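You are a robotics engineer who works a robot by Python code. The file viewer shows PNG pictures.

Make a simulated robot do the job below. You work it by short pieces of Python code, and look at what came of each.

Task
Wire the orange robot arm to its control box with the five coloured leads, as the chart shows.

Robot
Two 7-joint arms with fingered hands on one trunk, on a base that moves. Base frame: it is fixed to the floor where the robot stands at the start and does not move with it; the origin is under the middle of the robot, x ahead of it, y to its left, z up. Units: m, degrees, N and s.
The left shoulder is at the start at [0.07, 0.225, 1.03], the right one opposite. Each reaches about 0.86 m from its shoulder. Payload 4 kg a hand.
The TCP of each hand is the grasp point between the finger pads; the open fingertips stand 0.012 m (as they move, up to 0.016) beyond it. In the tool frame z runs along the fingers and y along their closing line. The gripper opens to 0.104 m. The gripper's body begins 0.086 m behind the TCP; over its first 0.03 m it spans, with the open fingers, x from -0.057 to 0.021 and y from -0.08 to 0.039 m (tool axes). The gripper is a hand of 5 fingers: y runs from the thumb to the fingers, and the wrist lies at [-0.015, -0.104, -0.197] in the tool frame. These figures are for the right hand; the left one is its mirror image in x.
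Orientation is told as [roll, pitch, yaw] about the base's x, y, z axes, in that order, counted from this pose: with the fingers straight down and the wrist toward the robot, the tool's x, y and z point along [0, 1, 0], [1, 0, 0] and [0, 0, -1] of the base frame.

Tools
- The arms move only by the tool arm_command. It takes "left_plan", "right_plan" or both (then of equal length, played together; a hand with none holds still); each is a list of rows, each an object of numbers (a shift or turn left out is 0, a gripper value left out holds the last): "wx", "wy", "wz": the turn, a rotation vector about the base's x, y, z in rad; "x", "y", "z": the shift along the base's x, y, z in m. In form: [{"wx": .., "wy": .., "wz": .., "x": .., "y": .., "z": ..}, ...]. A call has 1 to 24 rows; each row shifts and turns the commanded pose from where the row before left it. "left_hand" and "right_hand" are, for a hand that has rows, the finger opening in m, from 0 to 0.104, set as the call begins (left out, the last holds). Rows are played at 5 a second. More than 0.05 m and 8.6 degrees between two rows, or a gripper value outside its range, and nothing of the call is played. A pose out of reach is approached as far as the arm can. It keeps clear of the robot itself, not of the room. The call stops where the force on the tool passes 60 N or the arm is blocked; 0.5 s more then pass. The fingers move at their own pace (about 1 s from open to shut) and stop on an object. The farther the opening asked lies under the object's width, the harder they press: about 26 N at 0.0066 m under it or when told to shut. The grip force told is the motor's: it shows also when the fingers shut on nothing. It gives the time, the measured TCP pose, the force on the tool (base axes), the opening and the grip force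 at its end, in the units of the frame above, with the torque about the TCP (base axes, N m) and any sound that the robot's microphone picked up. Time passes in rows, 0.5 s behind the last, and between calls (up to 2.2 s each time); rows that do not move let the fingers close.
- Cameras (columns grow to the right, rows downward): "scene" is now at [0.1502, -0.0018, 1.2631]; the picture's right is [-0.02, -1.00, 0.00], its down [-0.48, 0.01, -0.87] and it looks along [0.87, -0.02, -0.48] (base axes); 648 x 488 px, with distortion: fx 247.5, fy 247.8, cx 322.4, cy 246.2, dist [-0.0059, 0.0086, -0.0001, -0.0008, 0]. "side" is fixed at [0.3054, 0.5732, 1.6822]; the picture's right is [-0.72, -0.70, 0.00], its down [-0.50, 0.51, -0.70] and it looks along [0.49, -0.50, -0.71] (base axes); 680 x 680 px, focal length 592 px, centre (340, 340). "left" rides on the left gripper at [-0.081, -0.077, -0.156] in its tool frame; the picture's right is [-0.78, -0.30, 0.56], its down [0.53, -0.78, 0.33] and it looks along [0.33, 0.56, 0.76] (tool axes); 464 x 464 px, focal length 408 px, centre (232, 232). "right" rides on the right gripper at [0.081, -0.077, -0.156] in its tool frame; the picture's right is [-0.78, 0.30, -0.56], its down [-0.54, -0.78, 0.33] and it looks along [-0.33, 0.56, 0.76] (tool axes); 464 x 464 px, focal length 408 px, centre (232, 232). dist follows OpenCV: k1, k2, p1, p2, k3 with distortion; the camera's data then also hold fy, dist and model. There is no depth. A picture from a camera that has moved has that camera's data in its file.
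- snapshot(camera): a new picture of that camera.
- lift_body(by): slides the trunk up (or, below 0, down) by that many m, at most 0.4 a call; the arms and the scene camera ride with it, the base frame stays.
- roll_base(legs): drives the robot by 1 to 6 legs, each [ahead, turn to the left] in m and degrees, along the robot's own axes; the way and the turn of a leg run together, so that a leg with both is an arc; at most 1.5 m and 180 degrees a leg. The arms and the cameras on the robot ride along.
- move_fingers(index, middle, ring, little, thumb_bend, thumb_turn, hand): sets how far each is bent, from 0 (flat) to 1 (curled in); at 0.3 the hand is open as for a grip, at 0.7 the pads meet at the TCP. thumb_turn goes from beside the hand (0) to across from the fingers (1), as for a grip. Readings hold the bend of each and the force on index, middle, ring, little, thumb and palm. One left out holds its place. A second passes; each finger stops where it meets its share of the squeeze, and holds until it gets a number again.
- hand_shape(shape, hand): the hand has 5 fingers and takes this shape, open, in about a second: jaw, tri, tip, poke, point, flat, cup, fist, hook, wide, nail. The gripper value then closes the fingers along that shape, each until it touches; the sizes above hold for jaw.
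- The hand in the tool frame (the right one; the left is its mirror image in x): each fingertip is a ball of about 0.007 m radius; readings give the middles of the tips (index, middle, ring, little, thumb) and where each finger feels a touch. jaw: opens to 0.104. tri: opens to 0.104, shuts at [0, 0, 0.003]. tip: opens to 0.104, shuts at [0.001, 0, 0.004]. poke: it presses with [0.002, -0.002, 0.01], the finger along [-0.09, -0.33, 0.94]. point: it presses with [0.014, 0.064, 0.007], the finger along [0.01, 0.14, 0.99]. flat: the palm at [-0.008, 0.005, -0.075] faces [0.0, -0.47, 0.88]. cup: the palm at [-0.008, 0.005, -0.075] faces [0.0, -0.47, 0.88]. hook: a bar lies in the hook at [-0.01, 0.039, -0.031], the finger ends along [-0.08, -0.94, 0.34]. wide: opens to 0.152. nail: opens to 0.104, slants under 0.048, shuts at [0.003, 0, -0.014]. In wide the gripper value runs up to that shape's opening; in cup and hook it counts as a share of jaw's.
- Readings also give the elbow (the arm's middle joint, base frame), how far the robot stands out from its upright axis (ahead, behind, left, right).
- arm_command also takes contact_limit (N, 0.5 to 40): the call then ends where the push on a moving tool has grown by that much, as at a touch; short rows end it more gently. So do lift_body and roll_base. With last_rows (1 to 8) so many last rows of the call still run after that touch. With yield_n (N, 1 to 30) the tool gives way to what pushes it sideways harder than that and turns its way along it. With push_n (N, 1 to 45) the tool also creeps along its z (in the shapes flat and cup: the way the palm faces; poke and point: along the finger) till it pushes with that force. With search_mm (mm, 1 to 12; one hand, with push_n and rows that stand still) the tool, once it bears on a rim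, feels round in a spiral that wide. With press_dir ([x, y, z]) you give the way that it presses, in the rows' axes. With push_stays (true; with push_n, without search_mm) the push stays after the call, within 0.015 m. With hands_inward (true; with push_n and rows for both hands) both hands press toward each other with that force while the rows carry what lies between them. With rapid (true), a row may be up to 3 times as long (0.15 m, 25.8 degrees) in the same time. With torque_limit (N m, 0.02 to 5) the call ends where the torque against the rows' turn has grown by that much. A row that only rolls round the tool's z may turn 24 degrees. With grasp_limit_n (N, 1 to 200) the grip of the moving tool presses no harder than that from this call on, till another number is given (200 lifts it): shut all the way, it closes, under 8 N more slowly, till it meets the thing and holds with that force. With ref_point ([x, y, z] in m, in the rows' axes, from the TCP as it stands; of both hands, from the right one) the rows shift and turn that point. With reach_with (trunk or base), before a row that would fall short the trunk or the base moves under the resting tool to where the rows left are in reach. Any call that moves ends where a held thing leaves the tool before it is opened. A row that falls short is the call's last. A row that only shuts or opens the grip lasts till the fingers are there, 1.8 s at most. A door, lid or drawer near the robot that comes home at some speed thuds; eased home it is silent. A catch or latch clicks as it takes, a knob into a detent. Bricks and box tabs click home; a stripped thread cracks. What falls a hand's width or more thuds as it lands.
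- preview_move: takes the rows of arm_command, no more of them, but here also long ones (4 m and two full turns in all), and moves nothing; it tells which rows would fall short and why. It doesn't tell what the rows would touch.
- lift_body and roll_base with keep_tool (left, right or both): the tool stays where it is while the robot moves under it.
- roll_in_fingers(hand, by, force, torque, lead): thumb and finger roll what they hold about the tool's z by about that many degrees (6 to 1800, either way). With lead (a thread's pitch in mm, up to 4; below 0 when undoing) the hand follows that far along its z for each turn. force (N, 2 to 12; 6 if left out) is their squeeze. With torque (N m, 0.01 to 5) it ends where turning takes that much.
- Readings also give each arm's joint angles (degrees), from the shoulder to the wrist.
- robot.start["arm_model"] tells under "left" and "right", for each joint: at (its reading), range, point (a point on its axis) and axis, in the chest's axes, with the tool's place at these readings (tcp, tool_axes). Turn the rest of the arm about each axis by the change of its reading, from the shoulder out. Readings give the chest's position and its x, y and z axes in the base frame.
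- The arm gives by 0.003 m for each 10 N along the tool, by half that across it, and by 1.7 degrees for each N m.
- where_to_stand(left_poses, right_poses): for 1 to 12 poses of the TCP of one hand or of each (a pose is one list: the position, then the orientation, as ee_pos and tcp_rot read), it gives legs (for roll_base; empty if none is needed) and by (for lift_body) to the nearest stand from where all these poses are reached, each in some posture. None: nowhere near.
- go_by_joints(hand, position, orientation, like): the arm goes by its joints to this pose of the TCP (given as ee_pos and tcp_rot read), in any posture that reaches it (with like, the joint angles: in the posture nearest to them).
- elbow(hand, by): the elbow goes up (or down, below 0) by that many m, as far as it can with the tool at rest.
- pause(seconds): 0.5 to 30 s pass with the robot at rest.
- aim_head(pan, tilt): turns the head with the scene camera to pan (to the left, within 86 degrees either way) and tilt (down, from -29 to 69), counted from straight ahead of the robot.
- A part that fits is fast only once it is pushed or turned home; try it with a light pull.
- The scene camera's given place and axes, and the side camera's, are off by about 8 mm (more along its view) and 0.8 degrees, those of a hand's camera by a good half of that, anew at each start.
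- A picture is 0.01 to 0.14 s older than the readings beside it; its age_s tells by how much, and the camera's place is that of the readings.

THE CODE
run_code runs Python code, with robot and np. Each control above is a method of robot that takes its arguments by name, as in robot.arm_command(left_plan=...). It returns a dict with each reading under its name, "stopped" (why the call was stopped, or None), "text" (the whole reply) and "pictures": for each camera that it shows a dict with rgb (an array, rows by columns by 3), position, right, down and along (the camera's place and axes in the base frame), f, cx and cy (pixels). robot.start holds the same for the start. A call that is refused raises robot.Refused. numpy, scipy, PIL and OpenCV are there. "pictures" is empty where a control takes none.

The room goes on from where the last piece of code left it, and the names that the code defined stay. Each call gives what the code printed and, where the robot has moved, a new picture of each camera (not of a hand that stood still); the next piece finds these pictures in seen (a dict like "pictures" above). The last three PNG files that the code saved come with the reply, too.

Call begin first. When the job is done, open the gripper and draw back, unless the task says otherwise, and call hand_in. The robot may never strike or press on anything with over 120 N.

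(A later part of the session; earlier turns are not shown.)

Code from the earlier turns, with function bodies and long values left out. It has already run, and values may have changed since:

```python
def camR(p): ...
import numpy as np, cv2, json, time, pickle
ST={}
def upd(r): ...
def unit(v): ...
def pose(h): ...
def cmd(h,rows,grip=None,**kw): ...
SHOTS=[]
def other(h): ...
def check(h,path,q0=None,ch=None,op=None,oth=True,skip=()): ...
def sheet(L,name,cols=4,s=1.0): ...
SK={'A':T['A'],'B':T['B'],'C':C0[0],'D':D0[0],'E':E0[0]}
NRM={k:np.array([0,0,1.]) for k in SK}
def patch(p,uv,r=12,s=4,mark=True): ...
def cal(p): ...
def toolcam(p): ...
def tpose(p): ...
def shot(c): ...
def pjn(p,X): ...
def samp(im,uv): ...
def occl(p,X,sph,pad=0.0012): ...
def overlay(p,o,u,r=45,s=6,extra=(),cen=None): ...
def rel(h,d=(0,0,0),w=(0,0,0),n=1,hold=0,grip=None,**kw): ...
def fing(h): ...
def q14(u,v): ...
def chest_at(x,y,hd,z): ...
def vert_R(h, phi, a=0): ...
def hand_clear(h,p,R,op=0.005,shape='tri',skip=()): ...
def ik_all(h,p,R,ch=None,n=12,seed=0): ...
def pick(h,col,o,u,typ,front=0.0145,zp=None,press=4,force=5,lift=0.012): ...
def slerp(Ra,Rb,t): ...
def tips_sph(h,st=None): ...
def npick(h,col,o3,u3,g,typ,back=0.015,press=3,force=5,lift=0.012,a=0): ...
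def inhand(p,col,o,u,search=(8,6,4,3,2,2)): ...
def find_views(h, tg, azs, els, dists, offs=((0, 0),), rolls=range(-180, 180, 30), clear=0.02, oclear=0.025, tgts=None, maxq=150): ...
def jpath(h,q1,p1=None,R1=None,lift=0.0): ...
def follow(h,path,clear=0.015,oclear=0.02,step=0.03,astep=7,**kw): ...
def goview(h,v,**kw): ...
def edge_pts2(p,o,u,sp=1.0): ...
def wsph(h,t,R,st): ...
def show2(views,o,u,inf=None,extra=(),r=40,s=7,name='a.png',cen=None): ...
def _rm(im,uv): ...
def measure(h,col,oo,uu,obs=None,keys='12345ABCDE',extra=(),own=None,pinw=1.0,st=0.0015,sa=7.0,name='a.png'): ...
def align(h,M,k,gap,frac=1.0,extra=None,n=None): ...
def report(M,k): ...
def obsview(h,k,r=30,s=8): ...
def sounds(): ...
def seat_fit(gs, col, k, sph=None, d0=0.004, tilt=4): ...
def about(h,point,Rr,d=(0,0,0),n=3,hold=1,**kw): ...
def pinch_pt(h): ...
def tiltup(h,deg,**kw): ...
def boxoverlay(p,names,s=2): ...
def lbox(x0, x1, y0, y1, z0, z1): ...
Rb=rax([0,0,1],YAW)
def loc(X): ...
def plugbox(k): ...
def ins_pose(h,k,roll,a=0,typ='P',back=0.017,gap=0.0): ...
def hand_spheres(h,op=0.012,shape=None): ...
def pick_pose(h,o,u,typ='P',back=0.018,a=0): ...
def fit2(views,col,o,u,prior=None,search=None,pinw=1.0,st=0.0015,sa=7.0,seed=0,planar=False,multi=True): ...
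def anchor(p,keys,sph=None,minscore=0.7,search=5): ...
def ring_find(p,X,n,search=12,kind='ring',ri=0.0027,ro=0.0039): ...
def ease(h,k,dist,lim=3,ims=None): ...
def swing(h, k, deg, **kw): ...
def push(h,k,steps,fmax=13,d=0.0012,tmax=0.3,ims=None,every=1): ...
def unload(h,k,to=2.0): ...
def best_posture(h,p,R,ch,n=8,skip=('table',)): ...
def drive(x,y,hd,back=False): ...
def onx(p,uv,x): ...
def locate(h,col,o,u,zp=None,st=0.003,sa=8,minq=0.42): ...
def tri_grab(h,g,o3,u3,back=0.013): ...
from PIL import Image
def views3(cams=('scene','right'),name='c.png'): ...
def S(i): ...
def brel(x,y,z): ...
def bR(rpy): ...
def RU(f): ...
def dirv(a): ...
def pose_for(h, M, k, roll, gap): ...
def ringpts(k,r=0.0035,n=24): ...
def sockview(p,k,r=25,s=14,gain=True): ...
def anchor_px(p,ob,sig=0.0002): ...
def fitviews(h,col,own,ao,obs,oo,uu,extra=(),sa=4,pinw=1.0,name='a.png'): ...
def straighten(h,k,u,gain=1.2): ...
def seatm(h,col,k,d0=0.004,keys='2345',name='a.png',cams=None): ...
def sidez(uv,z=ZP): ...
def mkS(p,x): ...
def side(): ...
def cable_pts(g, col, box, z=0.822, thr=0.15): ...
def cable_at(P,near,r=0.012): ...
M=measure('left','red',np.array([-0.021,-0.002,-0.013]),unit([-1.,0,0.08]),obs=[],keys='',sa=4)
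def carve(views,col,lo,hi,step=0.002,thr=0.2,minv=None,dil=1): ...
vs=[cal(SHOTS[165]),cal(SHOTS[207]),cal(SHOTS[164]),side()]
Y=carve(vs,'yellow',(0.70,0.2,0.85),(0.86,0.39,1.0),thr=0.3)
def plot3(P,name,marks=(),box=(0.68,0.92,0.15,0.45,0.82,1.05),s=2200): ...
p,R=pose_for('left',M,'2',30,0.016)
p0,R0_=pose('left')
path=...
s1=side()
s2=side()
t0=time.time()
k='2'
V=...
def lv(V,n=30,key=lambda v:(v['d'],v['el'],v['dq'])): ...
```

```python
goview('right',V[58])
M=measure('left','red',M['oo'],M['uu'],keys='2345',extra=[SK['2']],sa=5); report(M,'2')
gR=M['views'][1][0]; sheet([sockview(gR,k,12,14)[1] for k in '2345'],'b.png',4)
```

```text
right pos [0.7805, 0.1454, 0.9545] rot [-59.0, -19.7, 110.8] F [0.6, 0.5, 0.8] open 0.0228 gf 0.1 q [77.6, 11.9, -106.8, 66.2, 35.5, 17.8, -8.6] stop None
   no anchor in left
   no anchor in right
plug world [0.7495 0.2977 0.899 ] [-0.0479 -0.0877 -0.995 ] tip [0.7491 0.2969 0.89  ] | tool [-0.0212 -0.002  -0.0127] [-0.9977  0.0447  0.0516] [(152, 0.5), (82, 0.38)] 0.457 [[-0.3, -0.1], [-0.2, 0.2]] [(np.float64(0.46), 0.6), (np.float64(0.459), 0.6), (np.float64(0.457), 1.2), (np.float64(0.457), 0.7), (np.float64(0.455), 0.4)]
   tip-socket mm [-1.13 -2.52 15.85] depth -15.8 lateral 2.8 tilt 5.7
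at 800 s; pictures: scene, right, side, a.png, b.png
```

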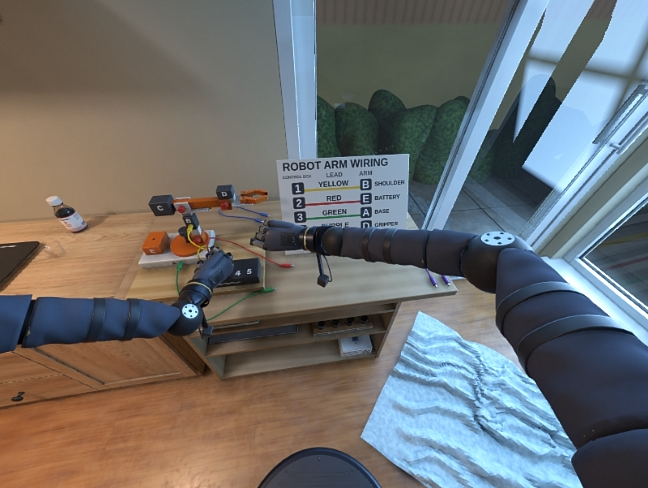

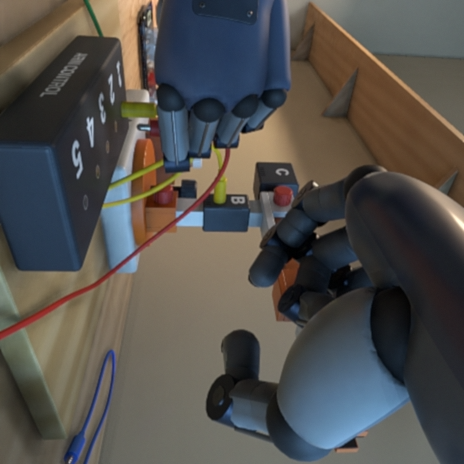

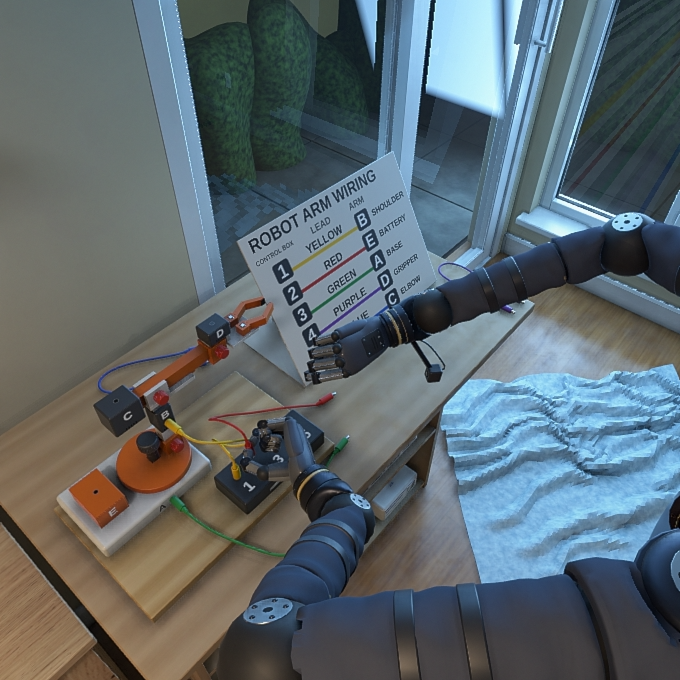

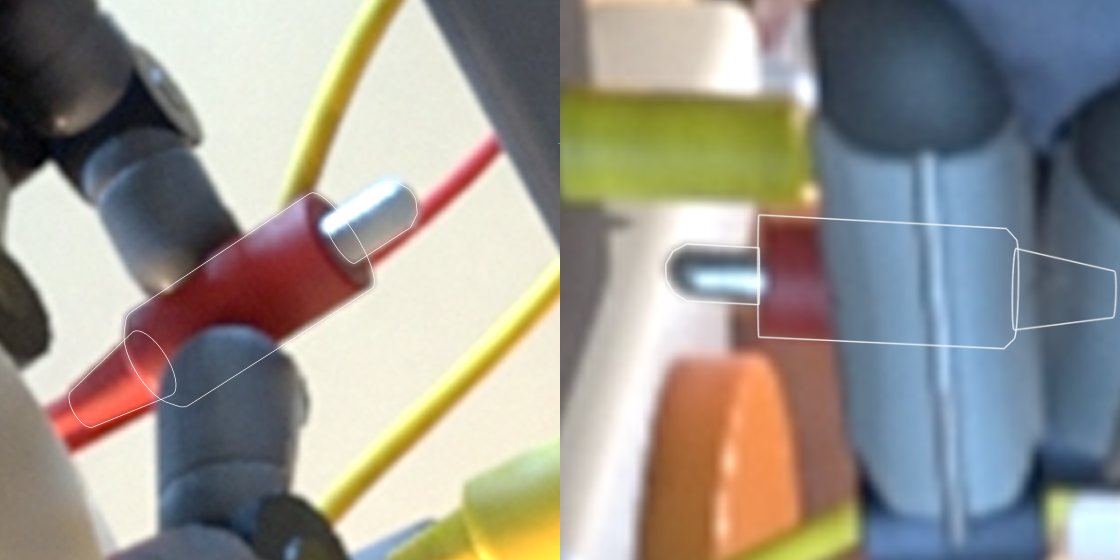

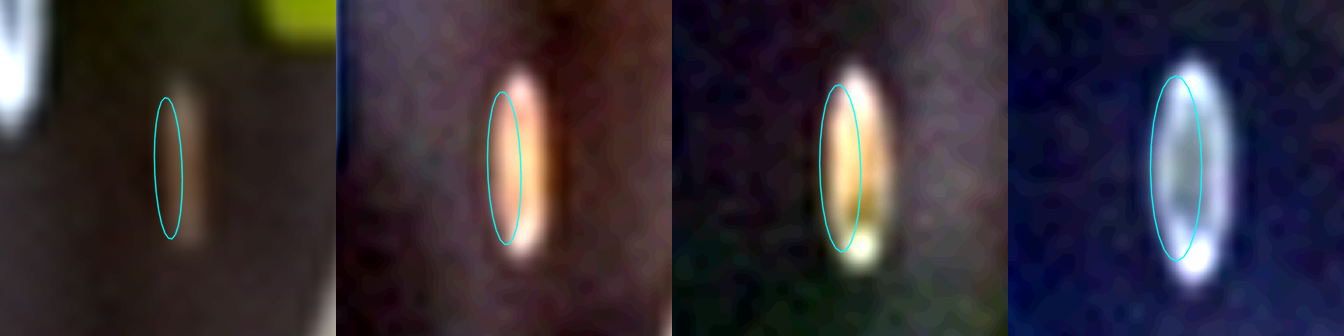

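```python
SEATED={'1':'yellow','B':'yellow','A':'green'}
def plug_px(g,k,sph=None):
    col=SEATED[k]; ax=-NRM[k]; c0=SK[k]-ax*0.013; ray=unit(c0-g['position']); uv=pjn(g,c0)[0]; H,W=g['rgb'].shape[:2]
    if (c0-g['position'])@g['along']<0.05 or not(5<uv[0]<W-5 and 5<uv[1]<H-5): return None
    def prior(o,u):
        c=o-u*0.013-c0; return ((c@ray)/0.0002)**2+(c**2).sum(1)/0.002**2+(np.linalg.norm(np.cross(u,ax),axis=1)/np.radians(1.0))**2
    try: o,u,inf=fit2([(dict(g),sph)],col,SK[k],ax,prior,pinw=0.0,st=0.0012,sa=1.0,multi=False)
    except Exception as e: return None
    return c0,pjn(g,o-u*0.013)[0],inf['rms'],inf['n'][0][0],(o,u)
def blob_px(g,k,search=4):
    # a socket's bright ring seen at a flat angle
    uv=pjn(g,SK[k])[0]; H,W=g['rgb'].shape[:2]
    if not(12<uv[0]<W-12 and 12<uv[1]<H-12) or (g['position']-SK[k])@NRM[k]<0.02: return None
    im=np.asarray(g['rgb']).astype(np.float32).mean(2); r=pjn(g,ringpts(k,0.0036,32))-uv; n=r/np.linalg.norm(r,axis=1,keepdims=True)
    t=np.roll(r,-1,0)-np.roll(r,1,0); nn=np.c_[t[:,1],-t[:,0]]; nn/=np.linalg.norm(nn,axis=1,keepdims=True); nn*=np.sign((nn*n).sum(1,keepdims=True))
    d=np.arange(-search,search+0.01,0.2); D=np.stack(np.meshgrid(d,d),-1).reshape(-1,2)
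    a=samp(im,uv+D[:,None]+r[None]); b=samp(im,uv+D[:,None]+(r+nn*2.2)[None]); df=a-b; s=df.mean(1); j=s.argmax()
    return uv+D[j],s[j],(df[j]>0.2*s[j]).mean()
def anchor2(g,keys,plugs,sph=None):
    ob=[];txt=[]
    for k in keys:
        if k in SEATED or (sph is not None and occl(g,SK[k][None],sph,0.003)[0]): continue
        f=blob_px(g,k)
        if f and f[1]>5 and f[2]>0.8: ob.append((SK[k],f[0])); txt.append((k,(f[0]-pjn(g,SK[k])[0]).round(1).tolist(),round(float(f[1]))))
    for k in plugs:
        f=plug_px(g,k,sph)
        if f and f[2]>0.25 and f[3]>40: ob.append((f[0],f[1])); txt.append(('p'+k,(f[1]-pjn(g,f[0])[0]).round(1).tolist(),f[2]))
    print('   marks',g['cam'],txt)
    return anchor_px(g,ob,0.0003) if ob else g
def meas2(h,col,M,k,keys='2345',plugs_own='',plugs_obs='',sa=4,pinw=1.5,name='a.png'):
    upd(robot.pause(seconds=0.5)); own=shot(h); ob=shot(other(h)); t,R=tpose(own); t2,R2=tpose(ob)
    sp=wsph(h,t,R,own['st']); s2=np.vstack([sp,wsph(other(h),t2,R2,ob['st'])])
    M=fitviews(h,col,own,anchor2(own,keys,plugs_own,sp),[anchor2(ob,keys,plugs_obs,s2)],M['oo'],M['uu'],[SK[k]],sa,pinw,name); report(M,k); return M
M=meas2('left','red',M,'2','2345','1B','1')
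```

```text
marks left [('p1', [-2.9, 1.5], 0.303), ('pB', [-1.2, 0.2], 0.549)]
   anchor left [-0.4 -0.3 -1.5] [ 0.   -0.06  0.04]
Traceback (most recent call last):
  File "code146", line 35, in <module>
    M=meas2('left','red',M,'2','2345','1B','1')
  File "code146", line 34, in meas2
    M=fitviews(h,col,own,anchor2(own,keys,plugs_own,sp),[anchor2(ob,keys,plugs_obs,s2)],M['oo'],M['uu'],[SK[k]],sa,pinw,name); report(M,k); return M
                                                         ~~~~~~~^^^^^^^^^^^^^^^^^^^^^^
  File "code146", line 24, in anchor2
    f=blob_px(g,k)
  File "code146", line 18, in blob_px
    a=samp(im,uv+D[:,None]+r[None]); b=samp(im,uv+D[:,None]+(r+nn*2.2)[None]); df=a-b; s=df.mean(1); j=s.argmax()
cv2.error: OpenCV(4.12.0) /io/opencv/modules/imgproc/src/imgwarp.cpp:1713: error: (-215:Assertion failed) dst.cols < SHRT_MAX && dst.rows < SHRT_MAX && src.cols < SHRT_MAX && src.rows < SHRT_MAX in function 'remap'
at 800 s; pictures: scene, side
```

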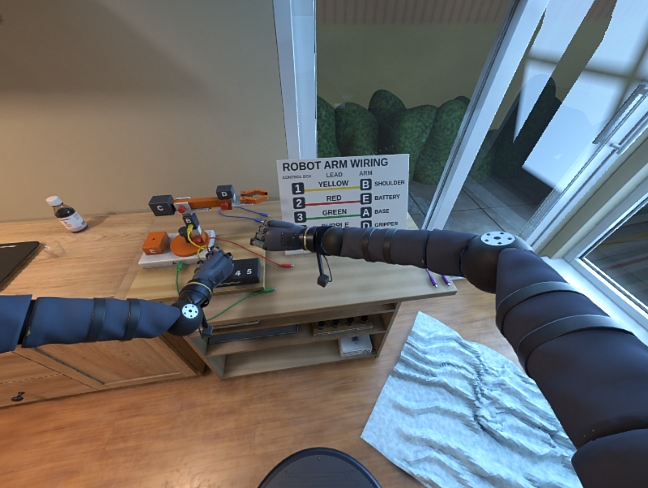

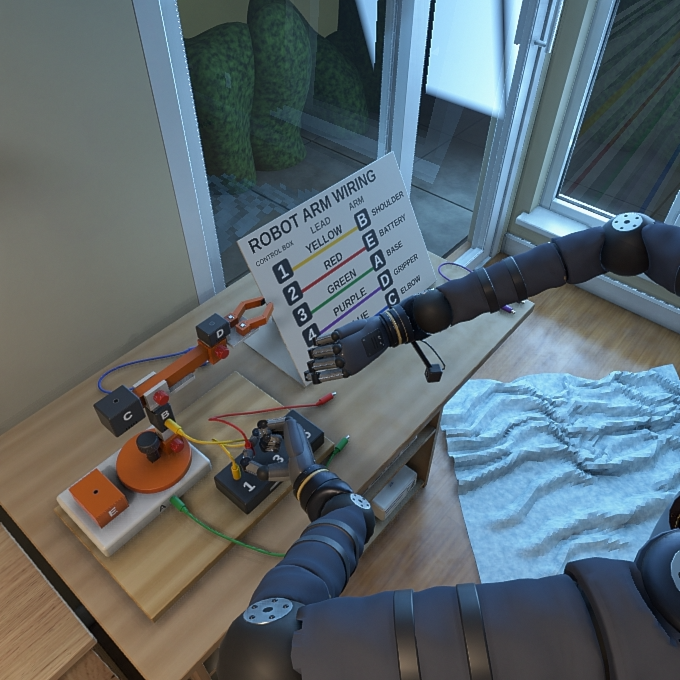

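```python
def samp(im,uv):
    uv=np.asarray(uv,np.float32); sh=uv.shape[:-1]; m=uv.reshape(-1,sh[-1] if len(sh) else 1,2)
    r=cv2.remap(im,np.ascontiguousarray(m[...,0]),np.ascontiguousarray(m[...,1]),cv2.INTER_CUBIC,borderMode=cv2.BORDER_REPLICATE)
    return r.reshape(sh+im.shape[2:])
M=meas2('left','red',M,'2','2345','1B','1')
sheet([overlay(M['views'][0][0],SK['1'],-NRM['1'],50,5),overlay(M['views'][1][0],SK['1'],-NRM['1'],31.25,8)] if False else [cv2.resize(overlay(v[0],SK['1'],-NRM['1'],r_,8),(600,600)) for v,r_ in zip(M['views'],(50,30))],'b.png',2)
```

```text
marks left [('p1', [-2.9, 1.8], 0.265), ('pB', [-1.1, 0.0], 0.54)]
   anchor left [-0.5 -0.5 -1.6] [-0.02 -0.09  0.08]
   marks right [('2', [0.8, 0.0], 22), ('3', [0.8, 0.0], 27), ('4', [1.0, 0.2], 28), ('5', [1.0, 0.4], 30), ('p1', [-0.1, -0.0], 0.404)]
   anchor right [-0.3  0.  -0.6] [ 0.06  0.04 -0.05]
plug world [0.7495 0.2975 0.8982] [-0.0379 -0.0855 -0.9956] tip [0.7492 0.2967 0.8892] | tool [-0.0206 -0.0017 -0.0123] [-0.9971  0.0466  0.0601] [(147, 0.57), (79, 0.5)] 0.541 [[0.5, -0.3], [0.3, 0.0]]
   tip-socket mm [-1.05 -2.72 15.05] depth -15.0 lateral 2.9 tilt 5.4
at 801 s; pictures: scene, side, a.png, b.png
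```

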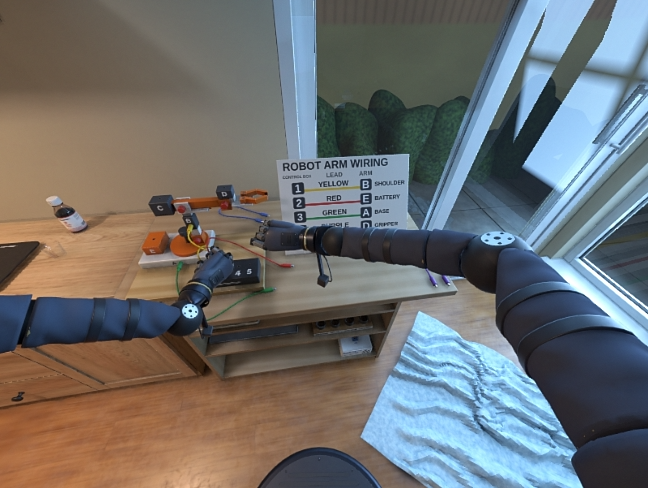

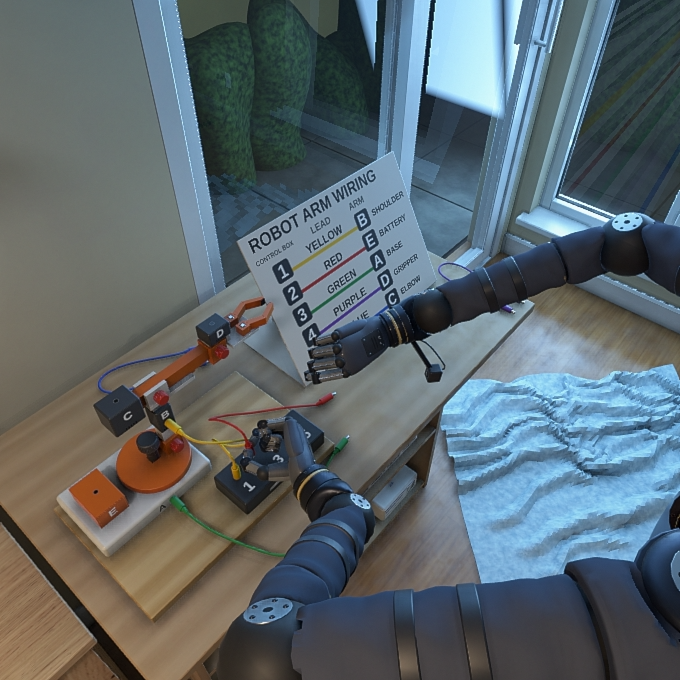

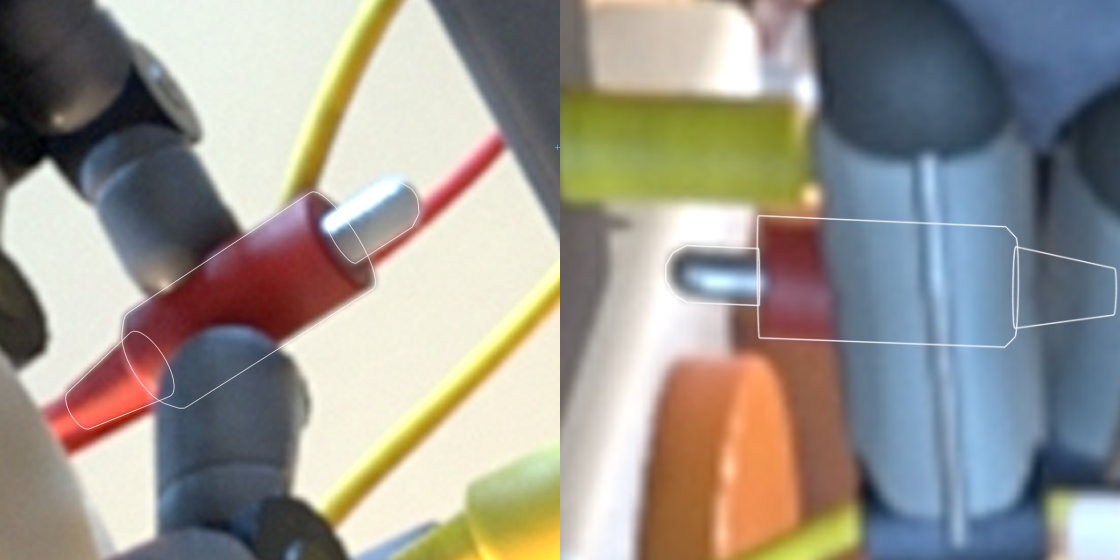

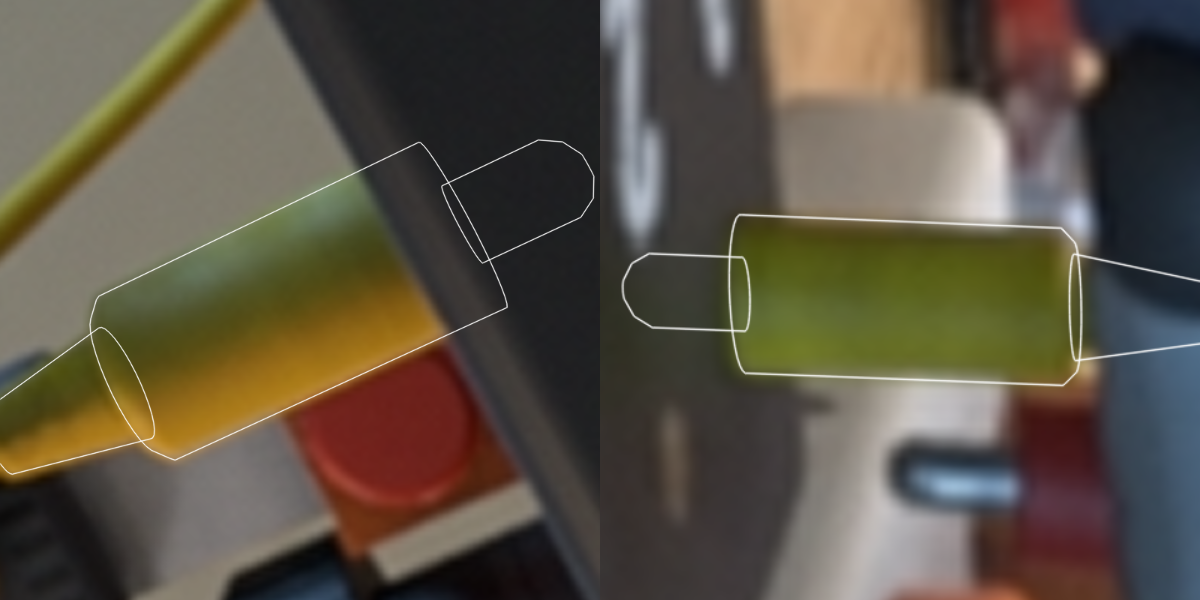

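```python
align('left',M,'2',0.007,0.9)
M=meas2('left','red',M,'2','2345','1B','1',sa=3)
```

```text
align d [ 0.1  0.5 -7.1] deg 4.8 clear (0.0048, 'p1:19')
   marks left [('p1', [-3.5, 0.7], 0.268), ('pB', [-1.3, -1.1], 0.565)]
   anchor left [-0.6 -0.  -1.8] [-0.01 -0.14  0.12]
   marks right [('2', [0.8, 0.0], 26), ('3', [0.8, 0.0], 29), ('4', [1.0, 0.4], 27), ('5', [1.0, 0.4], 31)]
   anchor right [-0.1  0.3 -0.4] [-0.02  0.02 -0.04]
plug world [0.75   0.2995 0.8903] [-0.0003 -0.0166 -0.9999] tip [0.75   0.2994 0.8813] | tool [-0.0203 -0.0015 -0.012 ] [-0.9967  0.0585  0.0557] [(146, 0.55), (64, 0.38)] 0.491 [[0.1, -0.0], [0.0, -0.1]]
   tip-socket mm [-0.19 -0.04  7.17] depth -7.2 lateral 0.2 tilt 1.0
at 802 s; pictures: scene, left, side, a.png
```

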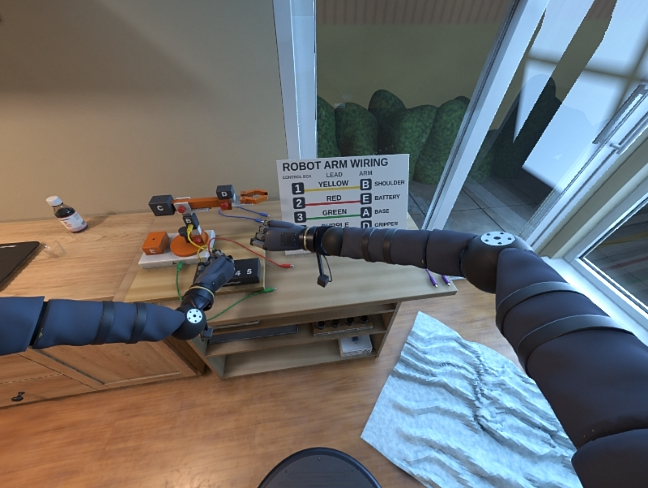

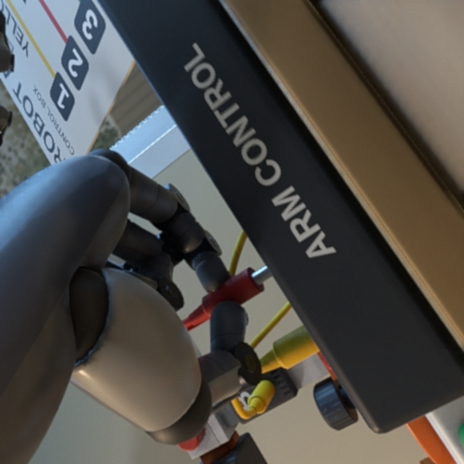

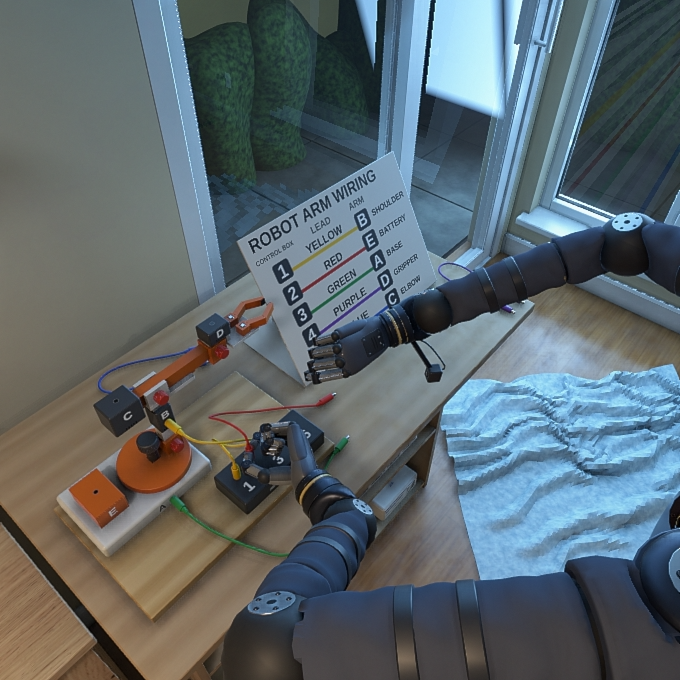

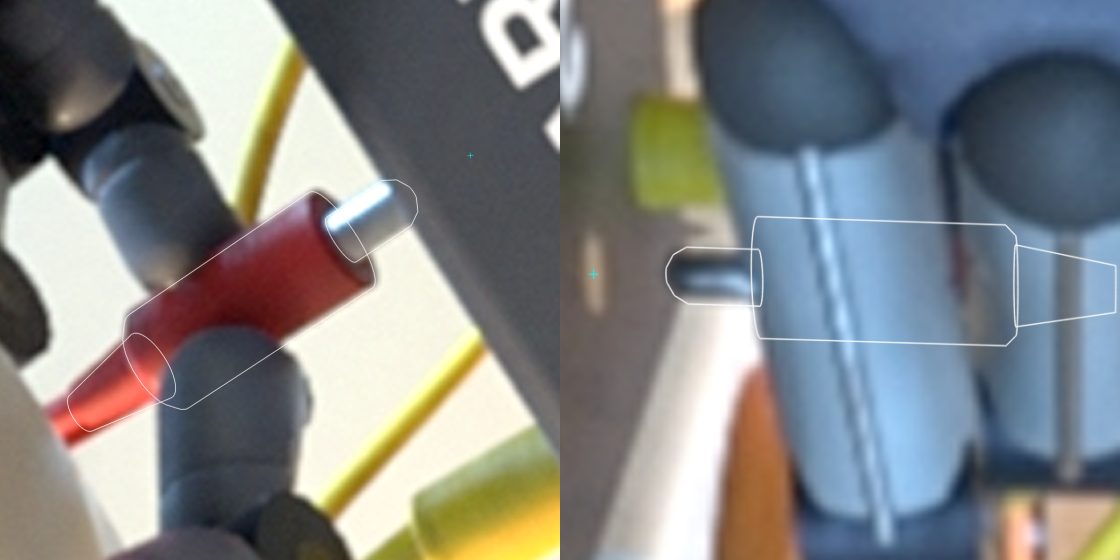

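```python
ims=[obsview('left','2',30,6)]
s=ease('left','2',0.006,3,ims)
if not s: s=ease('left','2',0.006,3,ims)
print('pinch',((pinch_pt('left')-SK['2'])@Rb*1000).round(1)); fing('left')
sheet(ims,'a.png',3)
```

```text
ease [0.7633, 0.3038, 0.9049] F [-0.03, -0.01, -0.42] T [0.04, -0.02, -0.01] [14.3, 0.0, 0.0, 0.1, 13.8, 0.0] 
  ease [0.7645, 0.3044, 0.9016] F [-0.23, -0.31, 2.33] T [-0.03, 0.08, -0.01] [13.9, 0.0, 0.0, 0.0, 14.2, 0.0] stopped
pinch [ 0.3 -0.6 25.8]
  left open 0.0047 gf 13.9 ff [13.9, 0.0, 0.0, 0.0, 14.2, 0.0] F [-0.23, -0.31, 2.33] tips [-0.0041, 0.0078, -0.0142] [-0.0013, -0.0121, -0.0151] ['left_touch: [[-0.0027, 0.0036, -0.0142], -, -, -, [-0.0023, -0.0071, -0.0145]]']
at 808 s; pictures: scene, left, side, a.png
```

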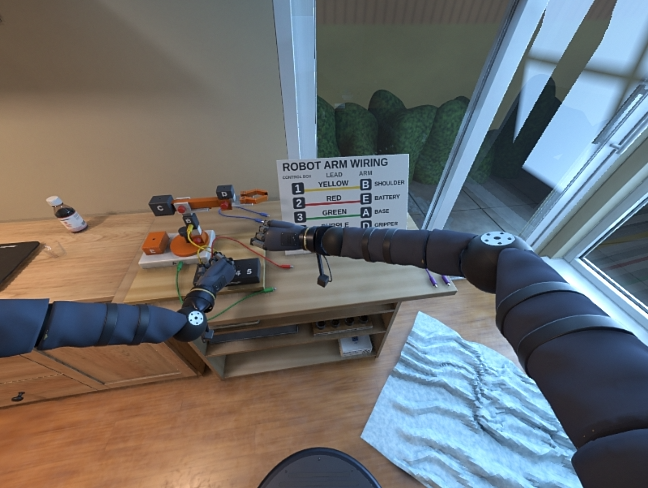

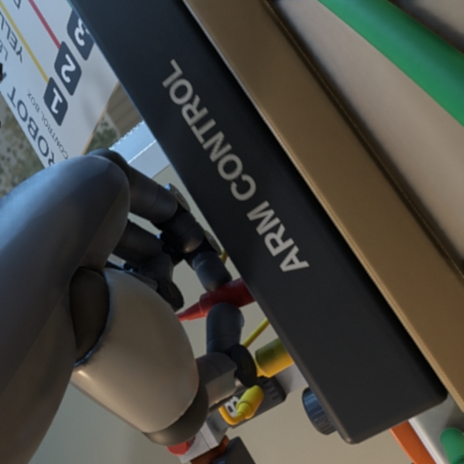

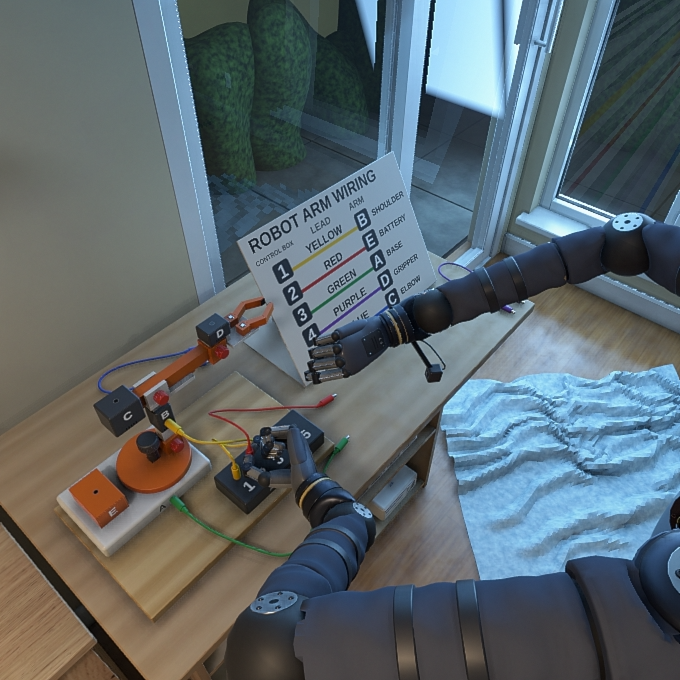

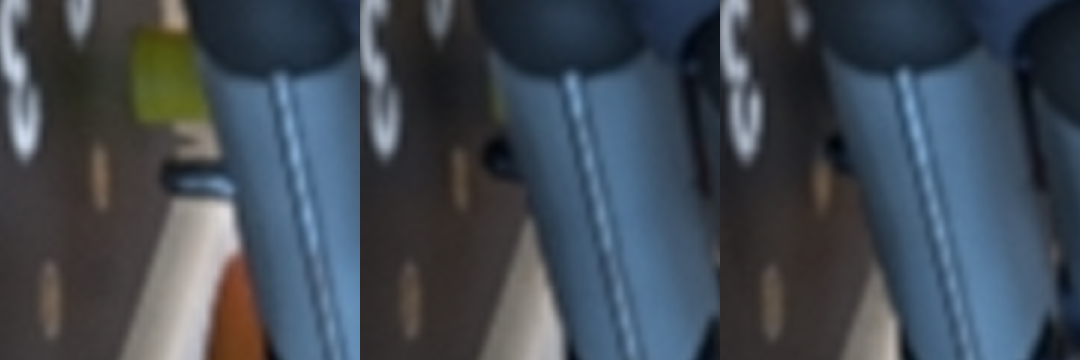

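```python
rel('left',[0,0,0.009],n=4,hold=2)
cmd('left',[{}]*5,0.0,grasp_limit_n=20); fing('left')
M['uu']=unit([-0.98,0.058,-0.12]); M['oo']=np.array([-0.020,-0.0015,-0.016])
M=meas2('left','red',M,'2','2345','1B','1',sa=7)
```

```text
left open 0.0047 gf 20.1 ff [17.7, 0.0, 0.1, 0.0, 17.7, 0.1] F [0.08, 0.15, -0.25] tips [-0.0045, 0.0067, -0.0143] [-0.0042, -0.0113, -0.0136] ['left_touch: [[-0.0042, 0.0033, -0.0146], -, -, -, [-0.0039, -0.0065, -0.0154]]']
   marks left [('p1', [-1.7, 0.2], 0.257), ('pB', [-0.9, -1.3], 0.549)]
   anchor left [-0.5 -0.2 -1. ] [-0.06 -0.1   0.14]
   marks right [('2', [1.0, -0.2], 25), ('3', [0.8, -0.2], 29), ('4', [1.0, 0.4], 27), ('5', [1.0, 0.4], 30)]
   anchor right [-0.1  0.5 -0.4] [-0.04  0.02 -0.06]
plug world [0.75   0.3003 0.89  ] [-0.0419 -0.0089 -0.9991] tip [0.7497 0.3002 0.881 ] | tool [-0.0205 -0.0016 -0.0123] [-0.9992  0.0301  0.0247] [(144, 0.53), (65, 0.35)] 0.472 [[0.1, 0.1], [-0.0, 0.0]]
   tip-socket mm [-0.55  0.82  6.79] depth -6.8 lateral 1.0 tilt 2.5
at 811 s; pictures: scene, left, side, a.png
```

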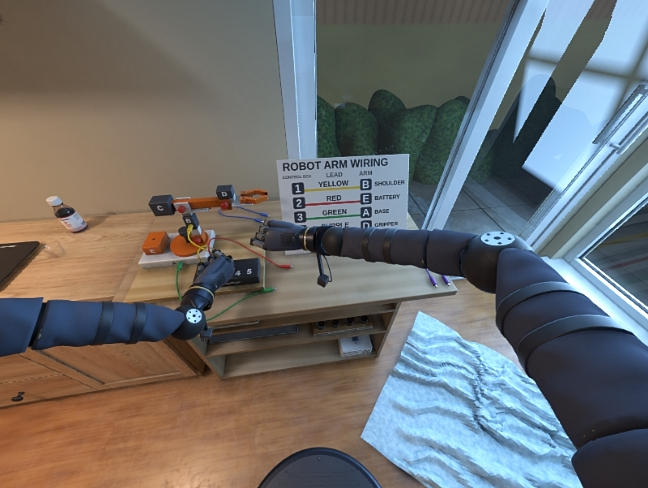

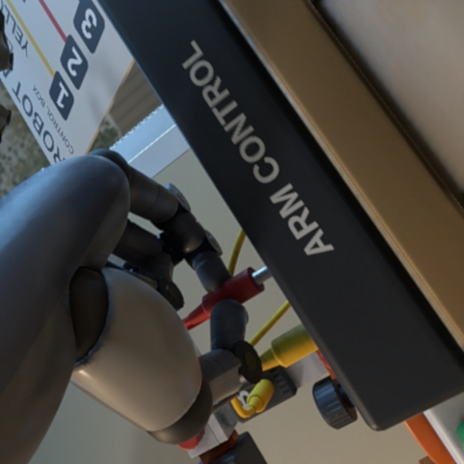

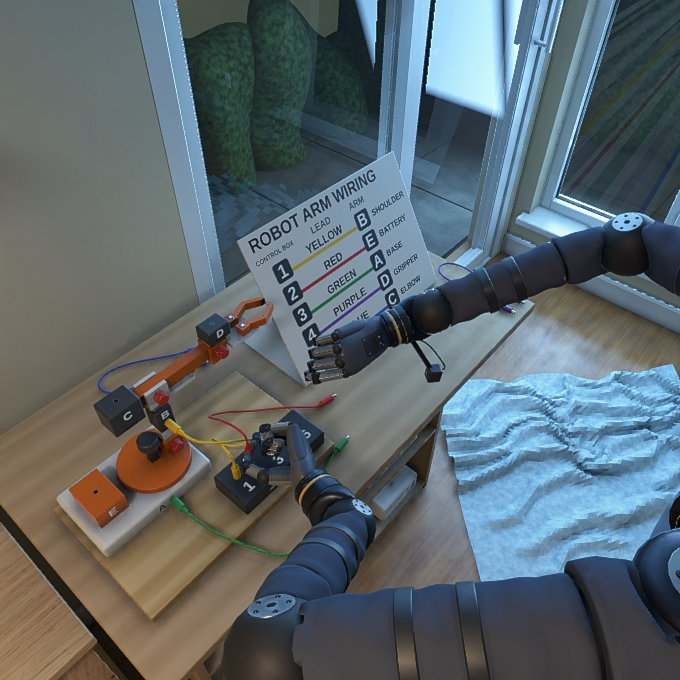

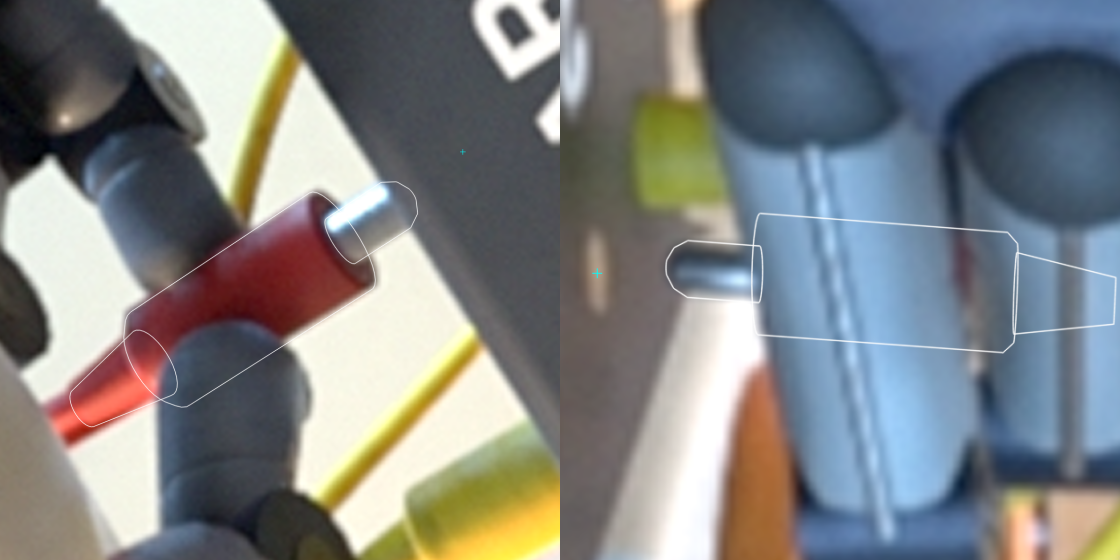

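```python
def both(h,k,r=40,s=4):
    a=shot(h); b=shot(other(h)); uv=(232,300)
    return np.vstack([patch(a,uv,60,2*r*s/120 if False else 3,False),cv2.resize(patch(b,pjn(b,SK[k]+NRM[k]*0.02)[0],45,4,False),(360,360))])
ims=[both('left','2')]
for i in range(4):
    rel('left',[0,0,-0.0015],n=1,hold=2); ims.append(both('left','2')); print(ST['left_ee_pos'],ST['left_mean force'],ST['left_finger forces'])
sheet(ims,'a.png',5)
s2=side(); Image.fromarray(patch(s2,(250,440),50,8,False)).save('b.png')
```

```text
[0.7633, 0.3051, 0.9083] [0.57, -0.03, -0.01] [17.7, 0.0, 0.1, 0.0, 17.8, 0.0]
[0.7649, 0.3048, 0.9078] [-0.14, -0.25, -0.01] [17.7, 0.0, 0.0, 0.0, 17.6, 0.0]
[0.7647, 0.3059, 0.9057] [0.03, -0.31, -0.29] [17.8, 0.0, 0.0, 0.0, 17.7, 0.0]
[0.7635, 0.3052, 0.9037] [-0.07, 0.08, -0.3] [17.6, 0.1, 0.0, 0.1, 17.6, 0.0]
at 814 s; pictures: scene, left, side, a.png, b.png
```

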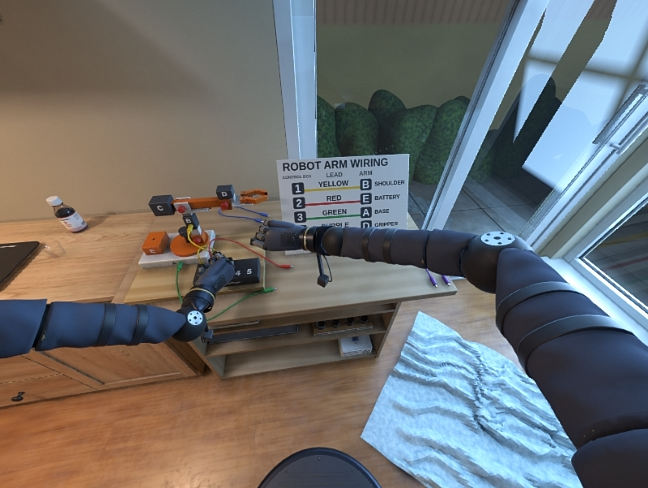

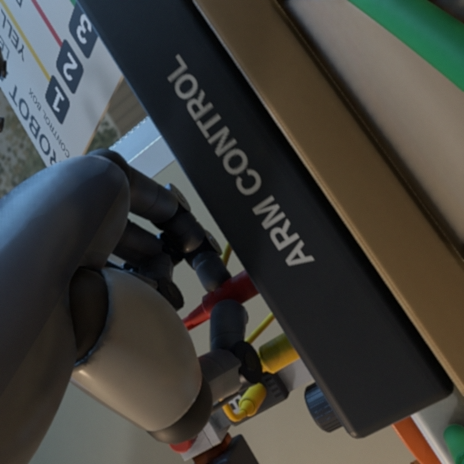

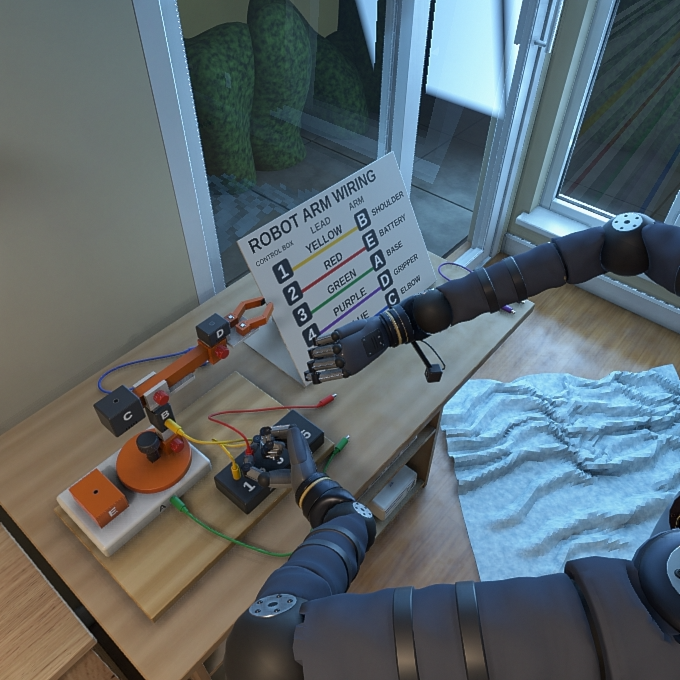

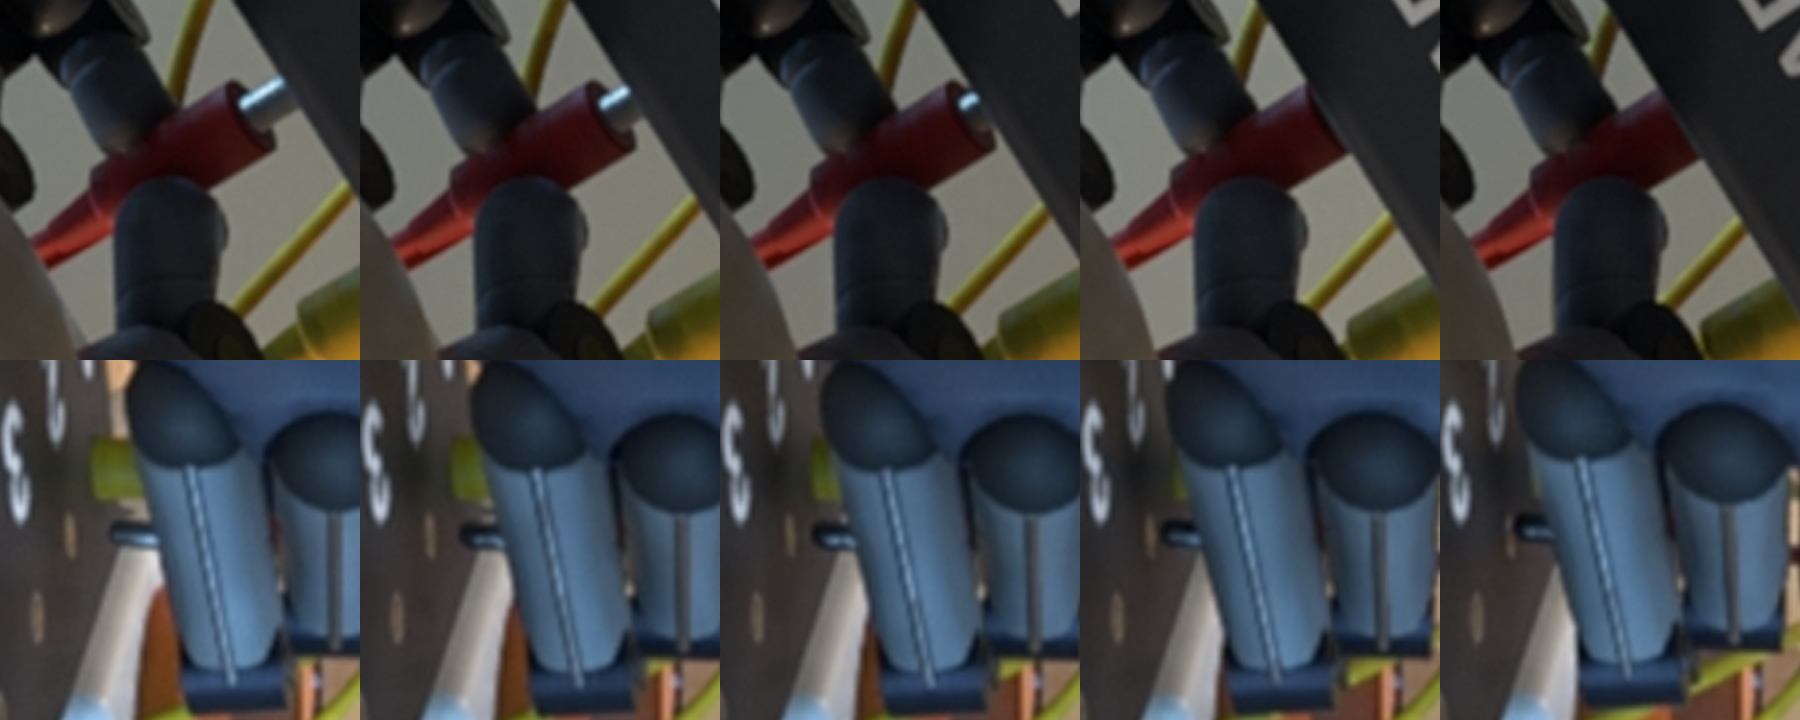

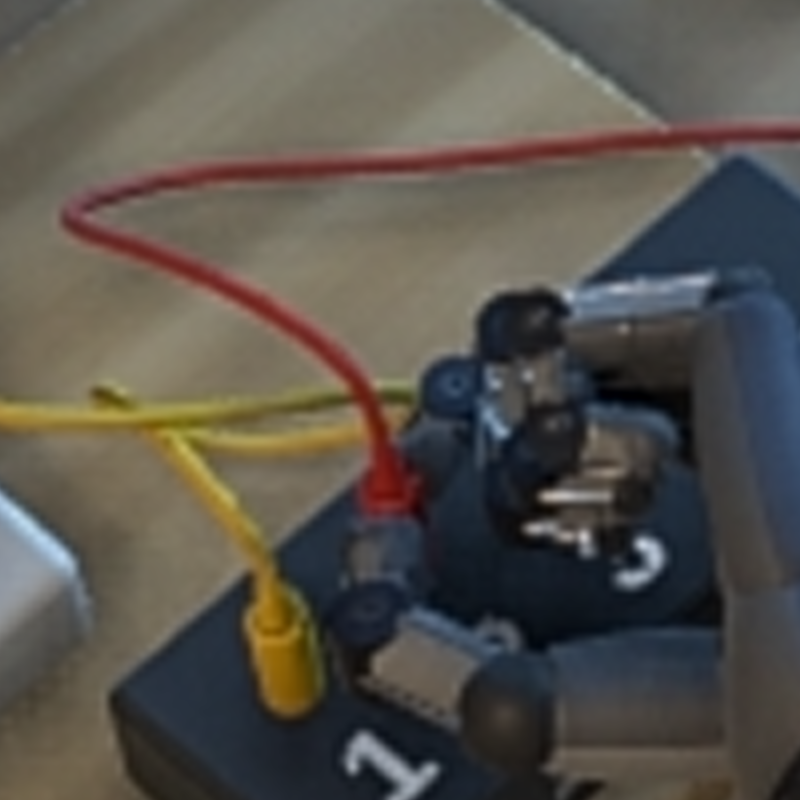

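```python
rel('left',[0.0007,-0.0006,0],n=1,hold=2); ims=[both('left','2')]
for i in range(6):
    rel('left',[0,0,-0.001],n=1,hold=3); ims.append(both('left','2')); print(((pinch_pt('left')-SK['2'])@Rb*1000).round(1),ST['left_mean force'],ST['left_finger forces'])
    if ST['left_mean force'][2]>2.5: break
sheet(ims,'a.png',7)
```

```text
[ 0.6 -0.7 25.8] [-0.27, -0.04, -0.03] [18.8, 0.0, 0.0, 0.0, 18.4, 0.0]
[ 1.8 -1.5 24.5] [0.3, -1.15, 0.67] [19.4, 0.0, 0.1, 0.1, 18.4, 0.0]
[ 1.9 -1.9 25.1] [0.48, -0.83, 1.59] [19.3, 0.0, 0.0, 0.1, 18.4, 0.0]
[ 0.3 -1.1 24.5] [0.4, -0.46, 2.4] [19.2, 0.1, 0.1, 0.1, 18.5, 0.0]
[-0.  -1.5 23.7] [0.19, -1.0, 3.02] [19.3, 0.0, 0.0, 0.0, 18.6, 0.0]
at 819 s; pictures: scene, left, side
```

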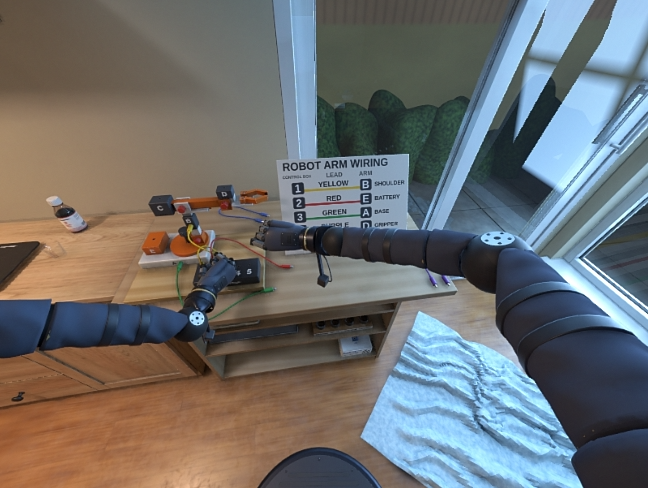

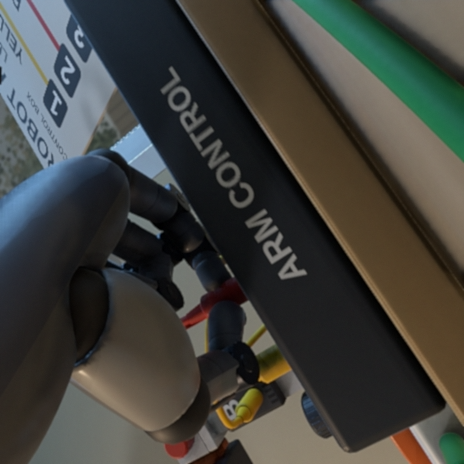

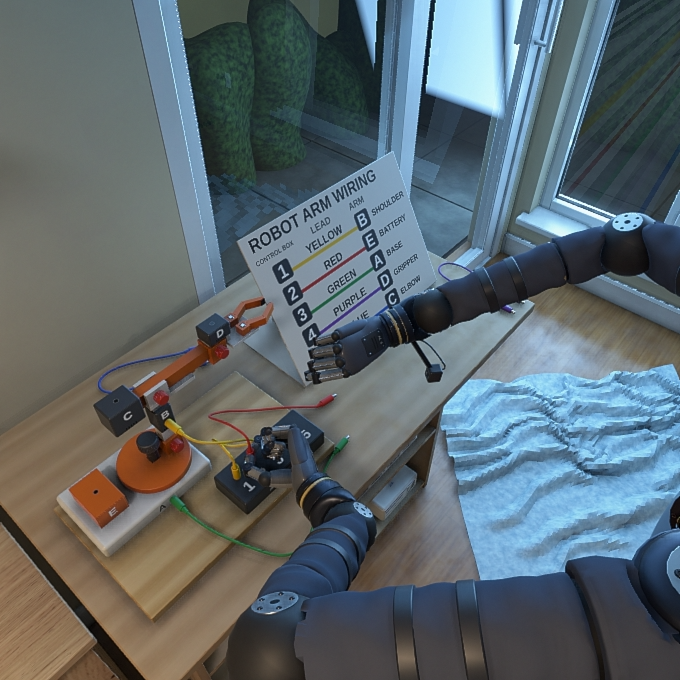

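```python
sheet(ims,'b.png',len(ims),0.8)
def seat2(h,col,k,d0,keys='2345',plugs_own='',plugs_obs='',name='a.png',use_side=False):
    upd(robot.pause(seconds=0.5)); own=shot(h); ob=shot(other(h)); t,R=tpose(own); sp=wsph(h,t,R,own['st']); keys=[x for x in keys if x!=k]
    gs=[anchor2(own,keys,plugs_own,sp),anchor2(ob,keys,plugs_obs,sp)]
    q=toolcam(own); R=camR(gs[0])@camR(q).T; t=gs[0]['position']-R@q['position']; tp=np.array(own['st'][h+'_fingertips']); m=t+R@((tp[0]+tp[4])/2)
    o_,u_,inf,vw=seat_fit(gs,col,k,sp,d0); print('  out %.1f mm'%((o_-SK[k])@NRM[k]*1000),'u',(u_@Rb).round(3),inf['rms'],inf['n'],'pinch',((m-SK[k])@Rb*1000).round(1))
    show2(vw,o_,u_,name=name); return o_,u_
o_,u_=seat2('left','red','2',0.0065,'345','1B','')
```

```text
marks left [('pB', [-0.1, -0.2], 0.531)]
   anchor left [-0.   0.1  0. ] [-0.   -0.    0.01]
   marks right [('3', [1.2, 0.4], 29), ('4', [1.2, 0.6], 29), ('5', [1.0, 0.8], 30)]
   anchor right [-0.2  0.3 -0.4] [-0.07  0.02  0.  ]
  out 15.9 mm u [-0.055 -0.01  -0.998] 0.17 [(93, 0.24), (36, 0.0)] pinch [ 0.3 -1.2 23.5]
at 820 s; pictures: scene, side, b.png, a.png
```

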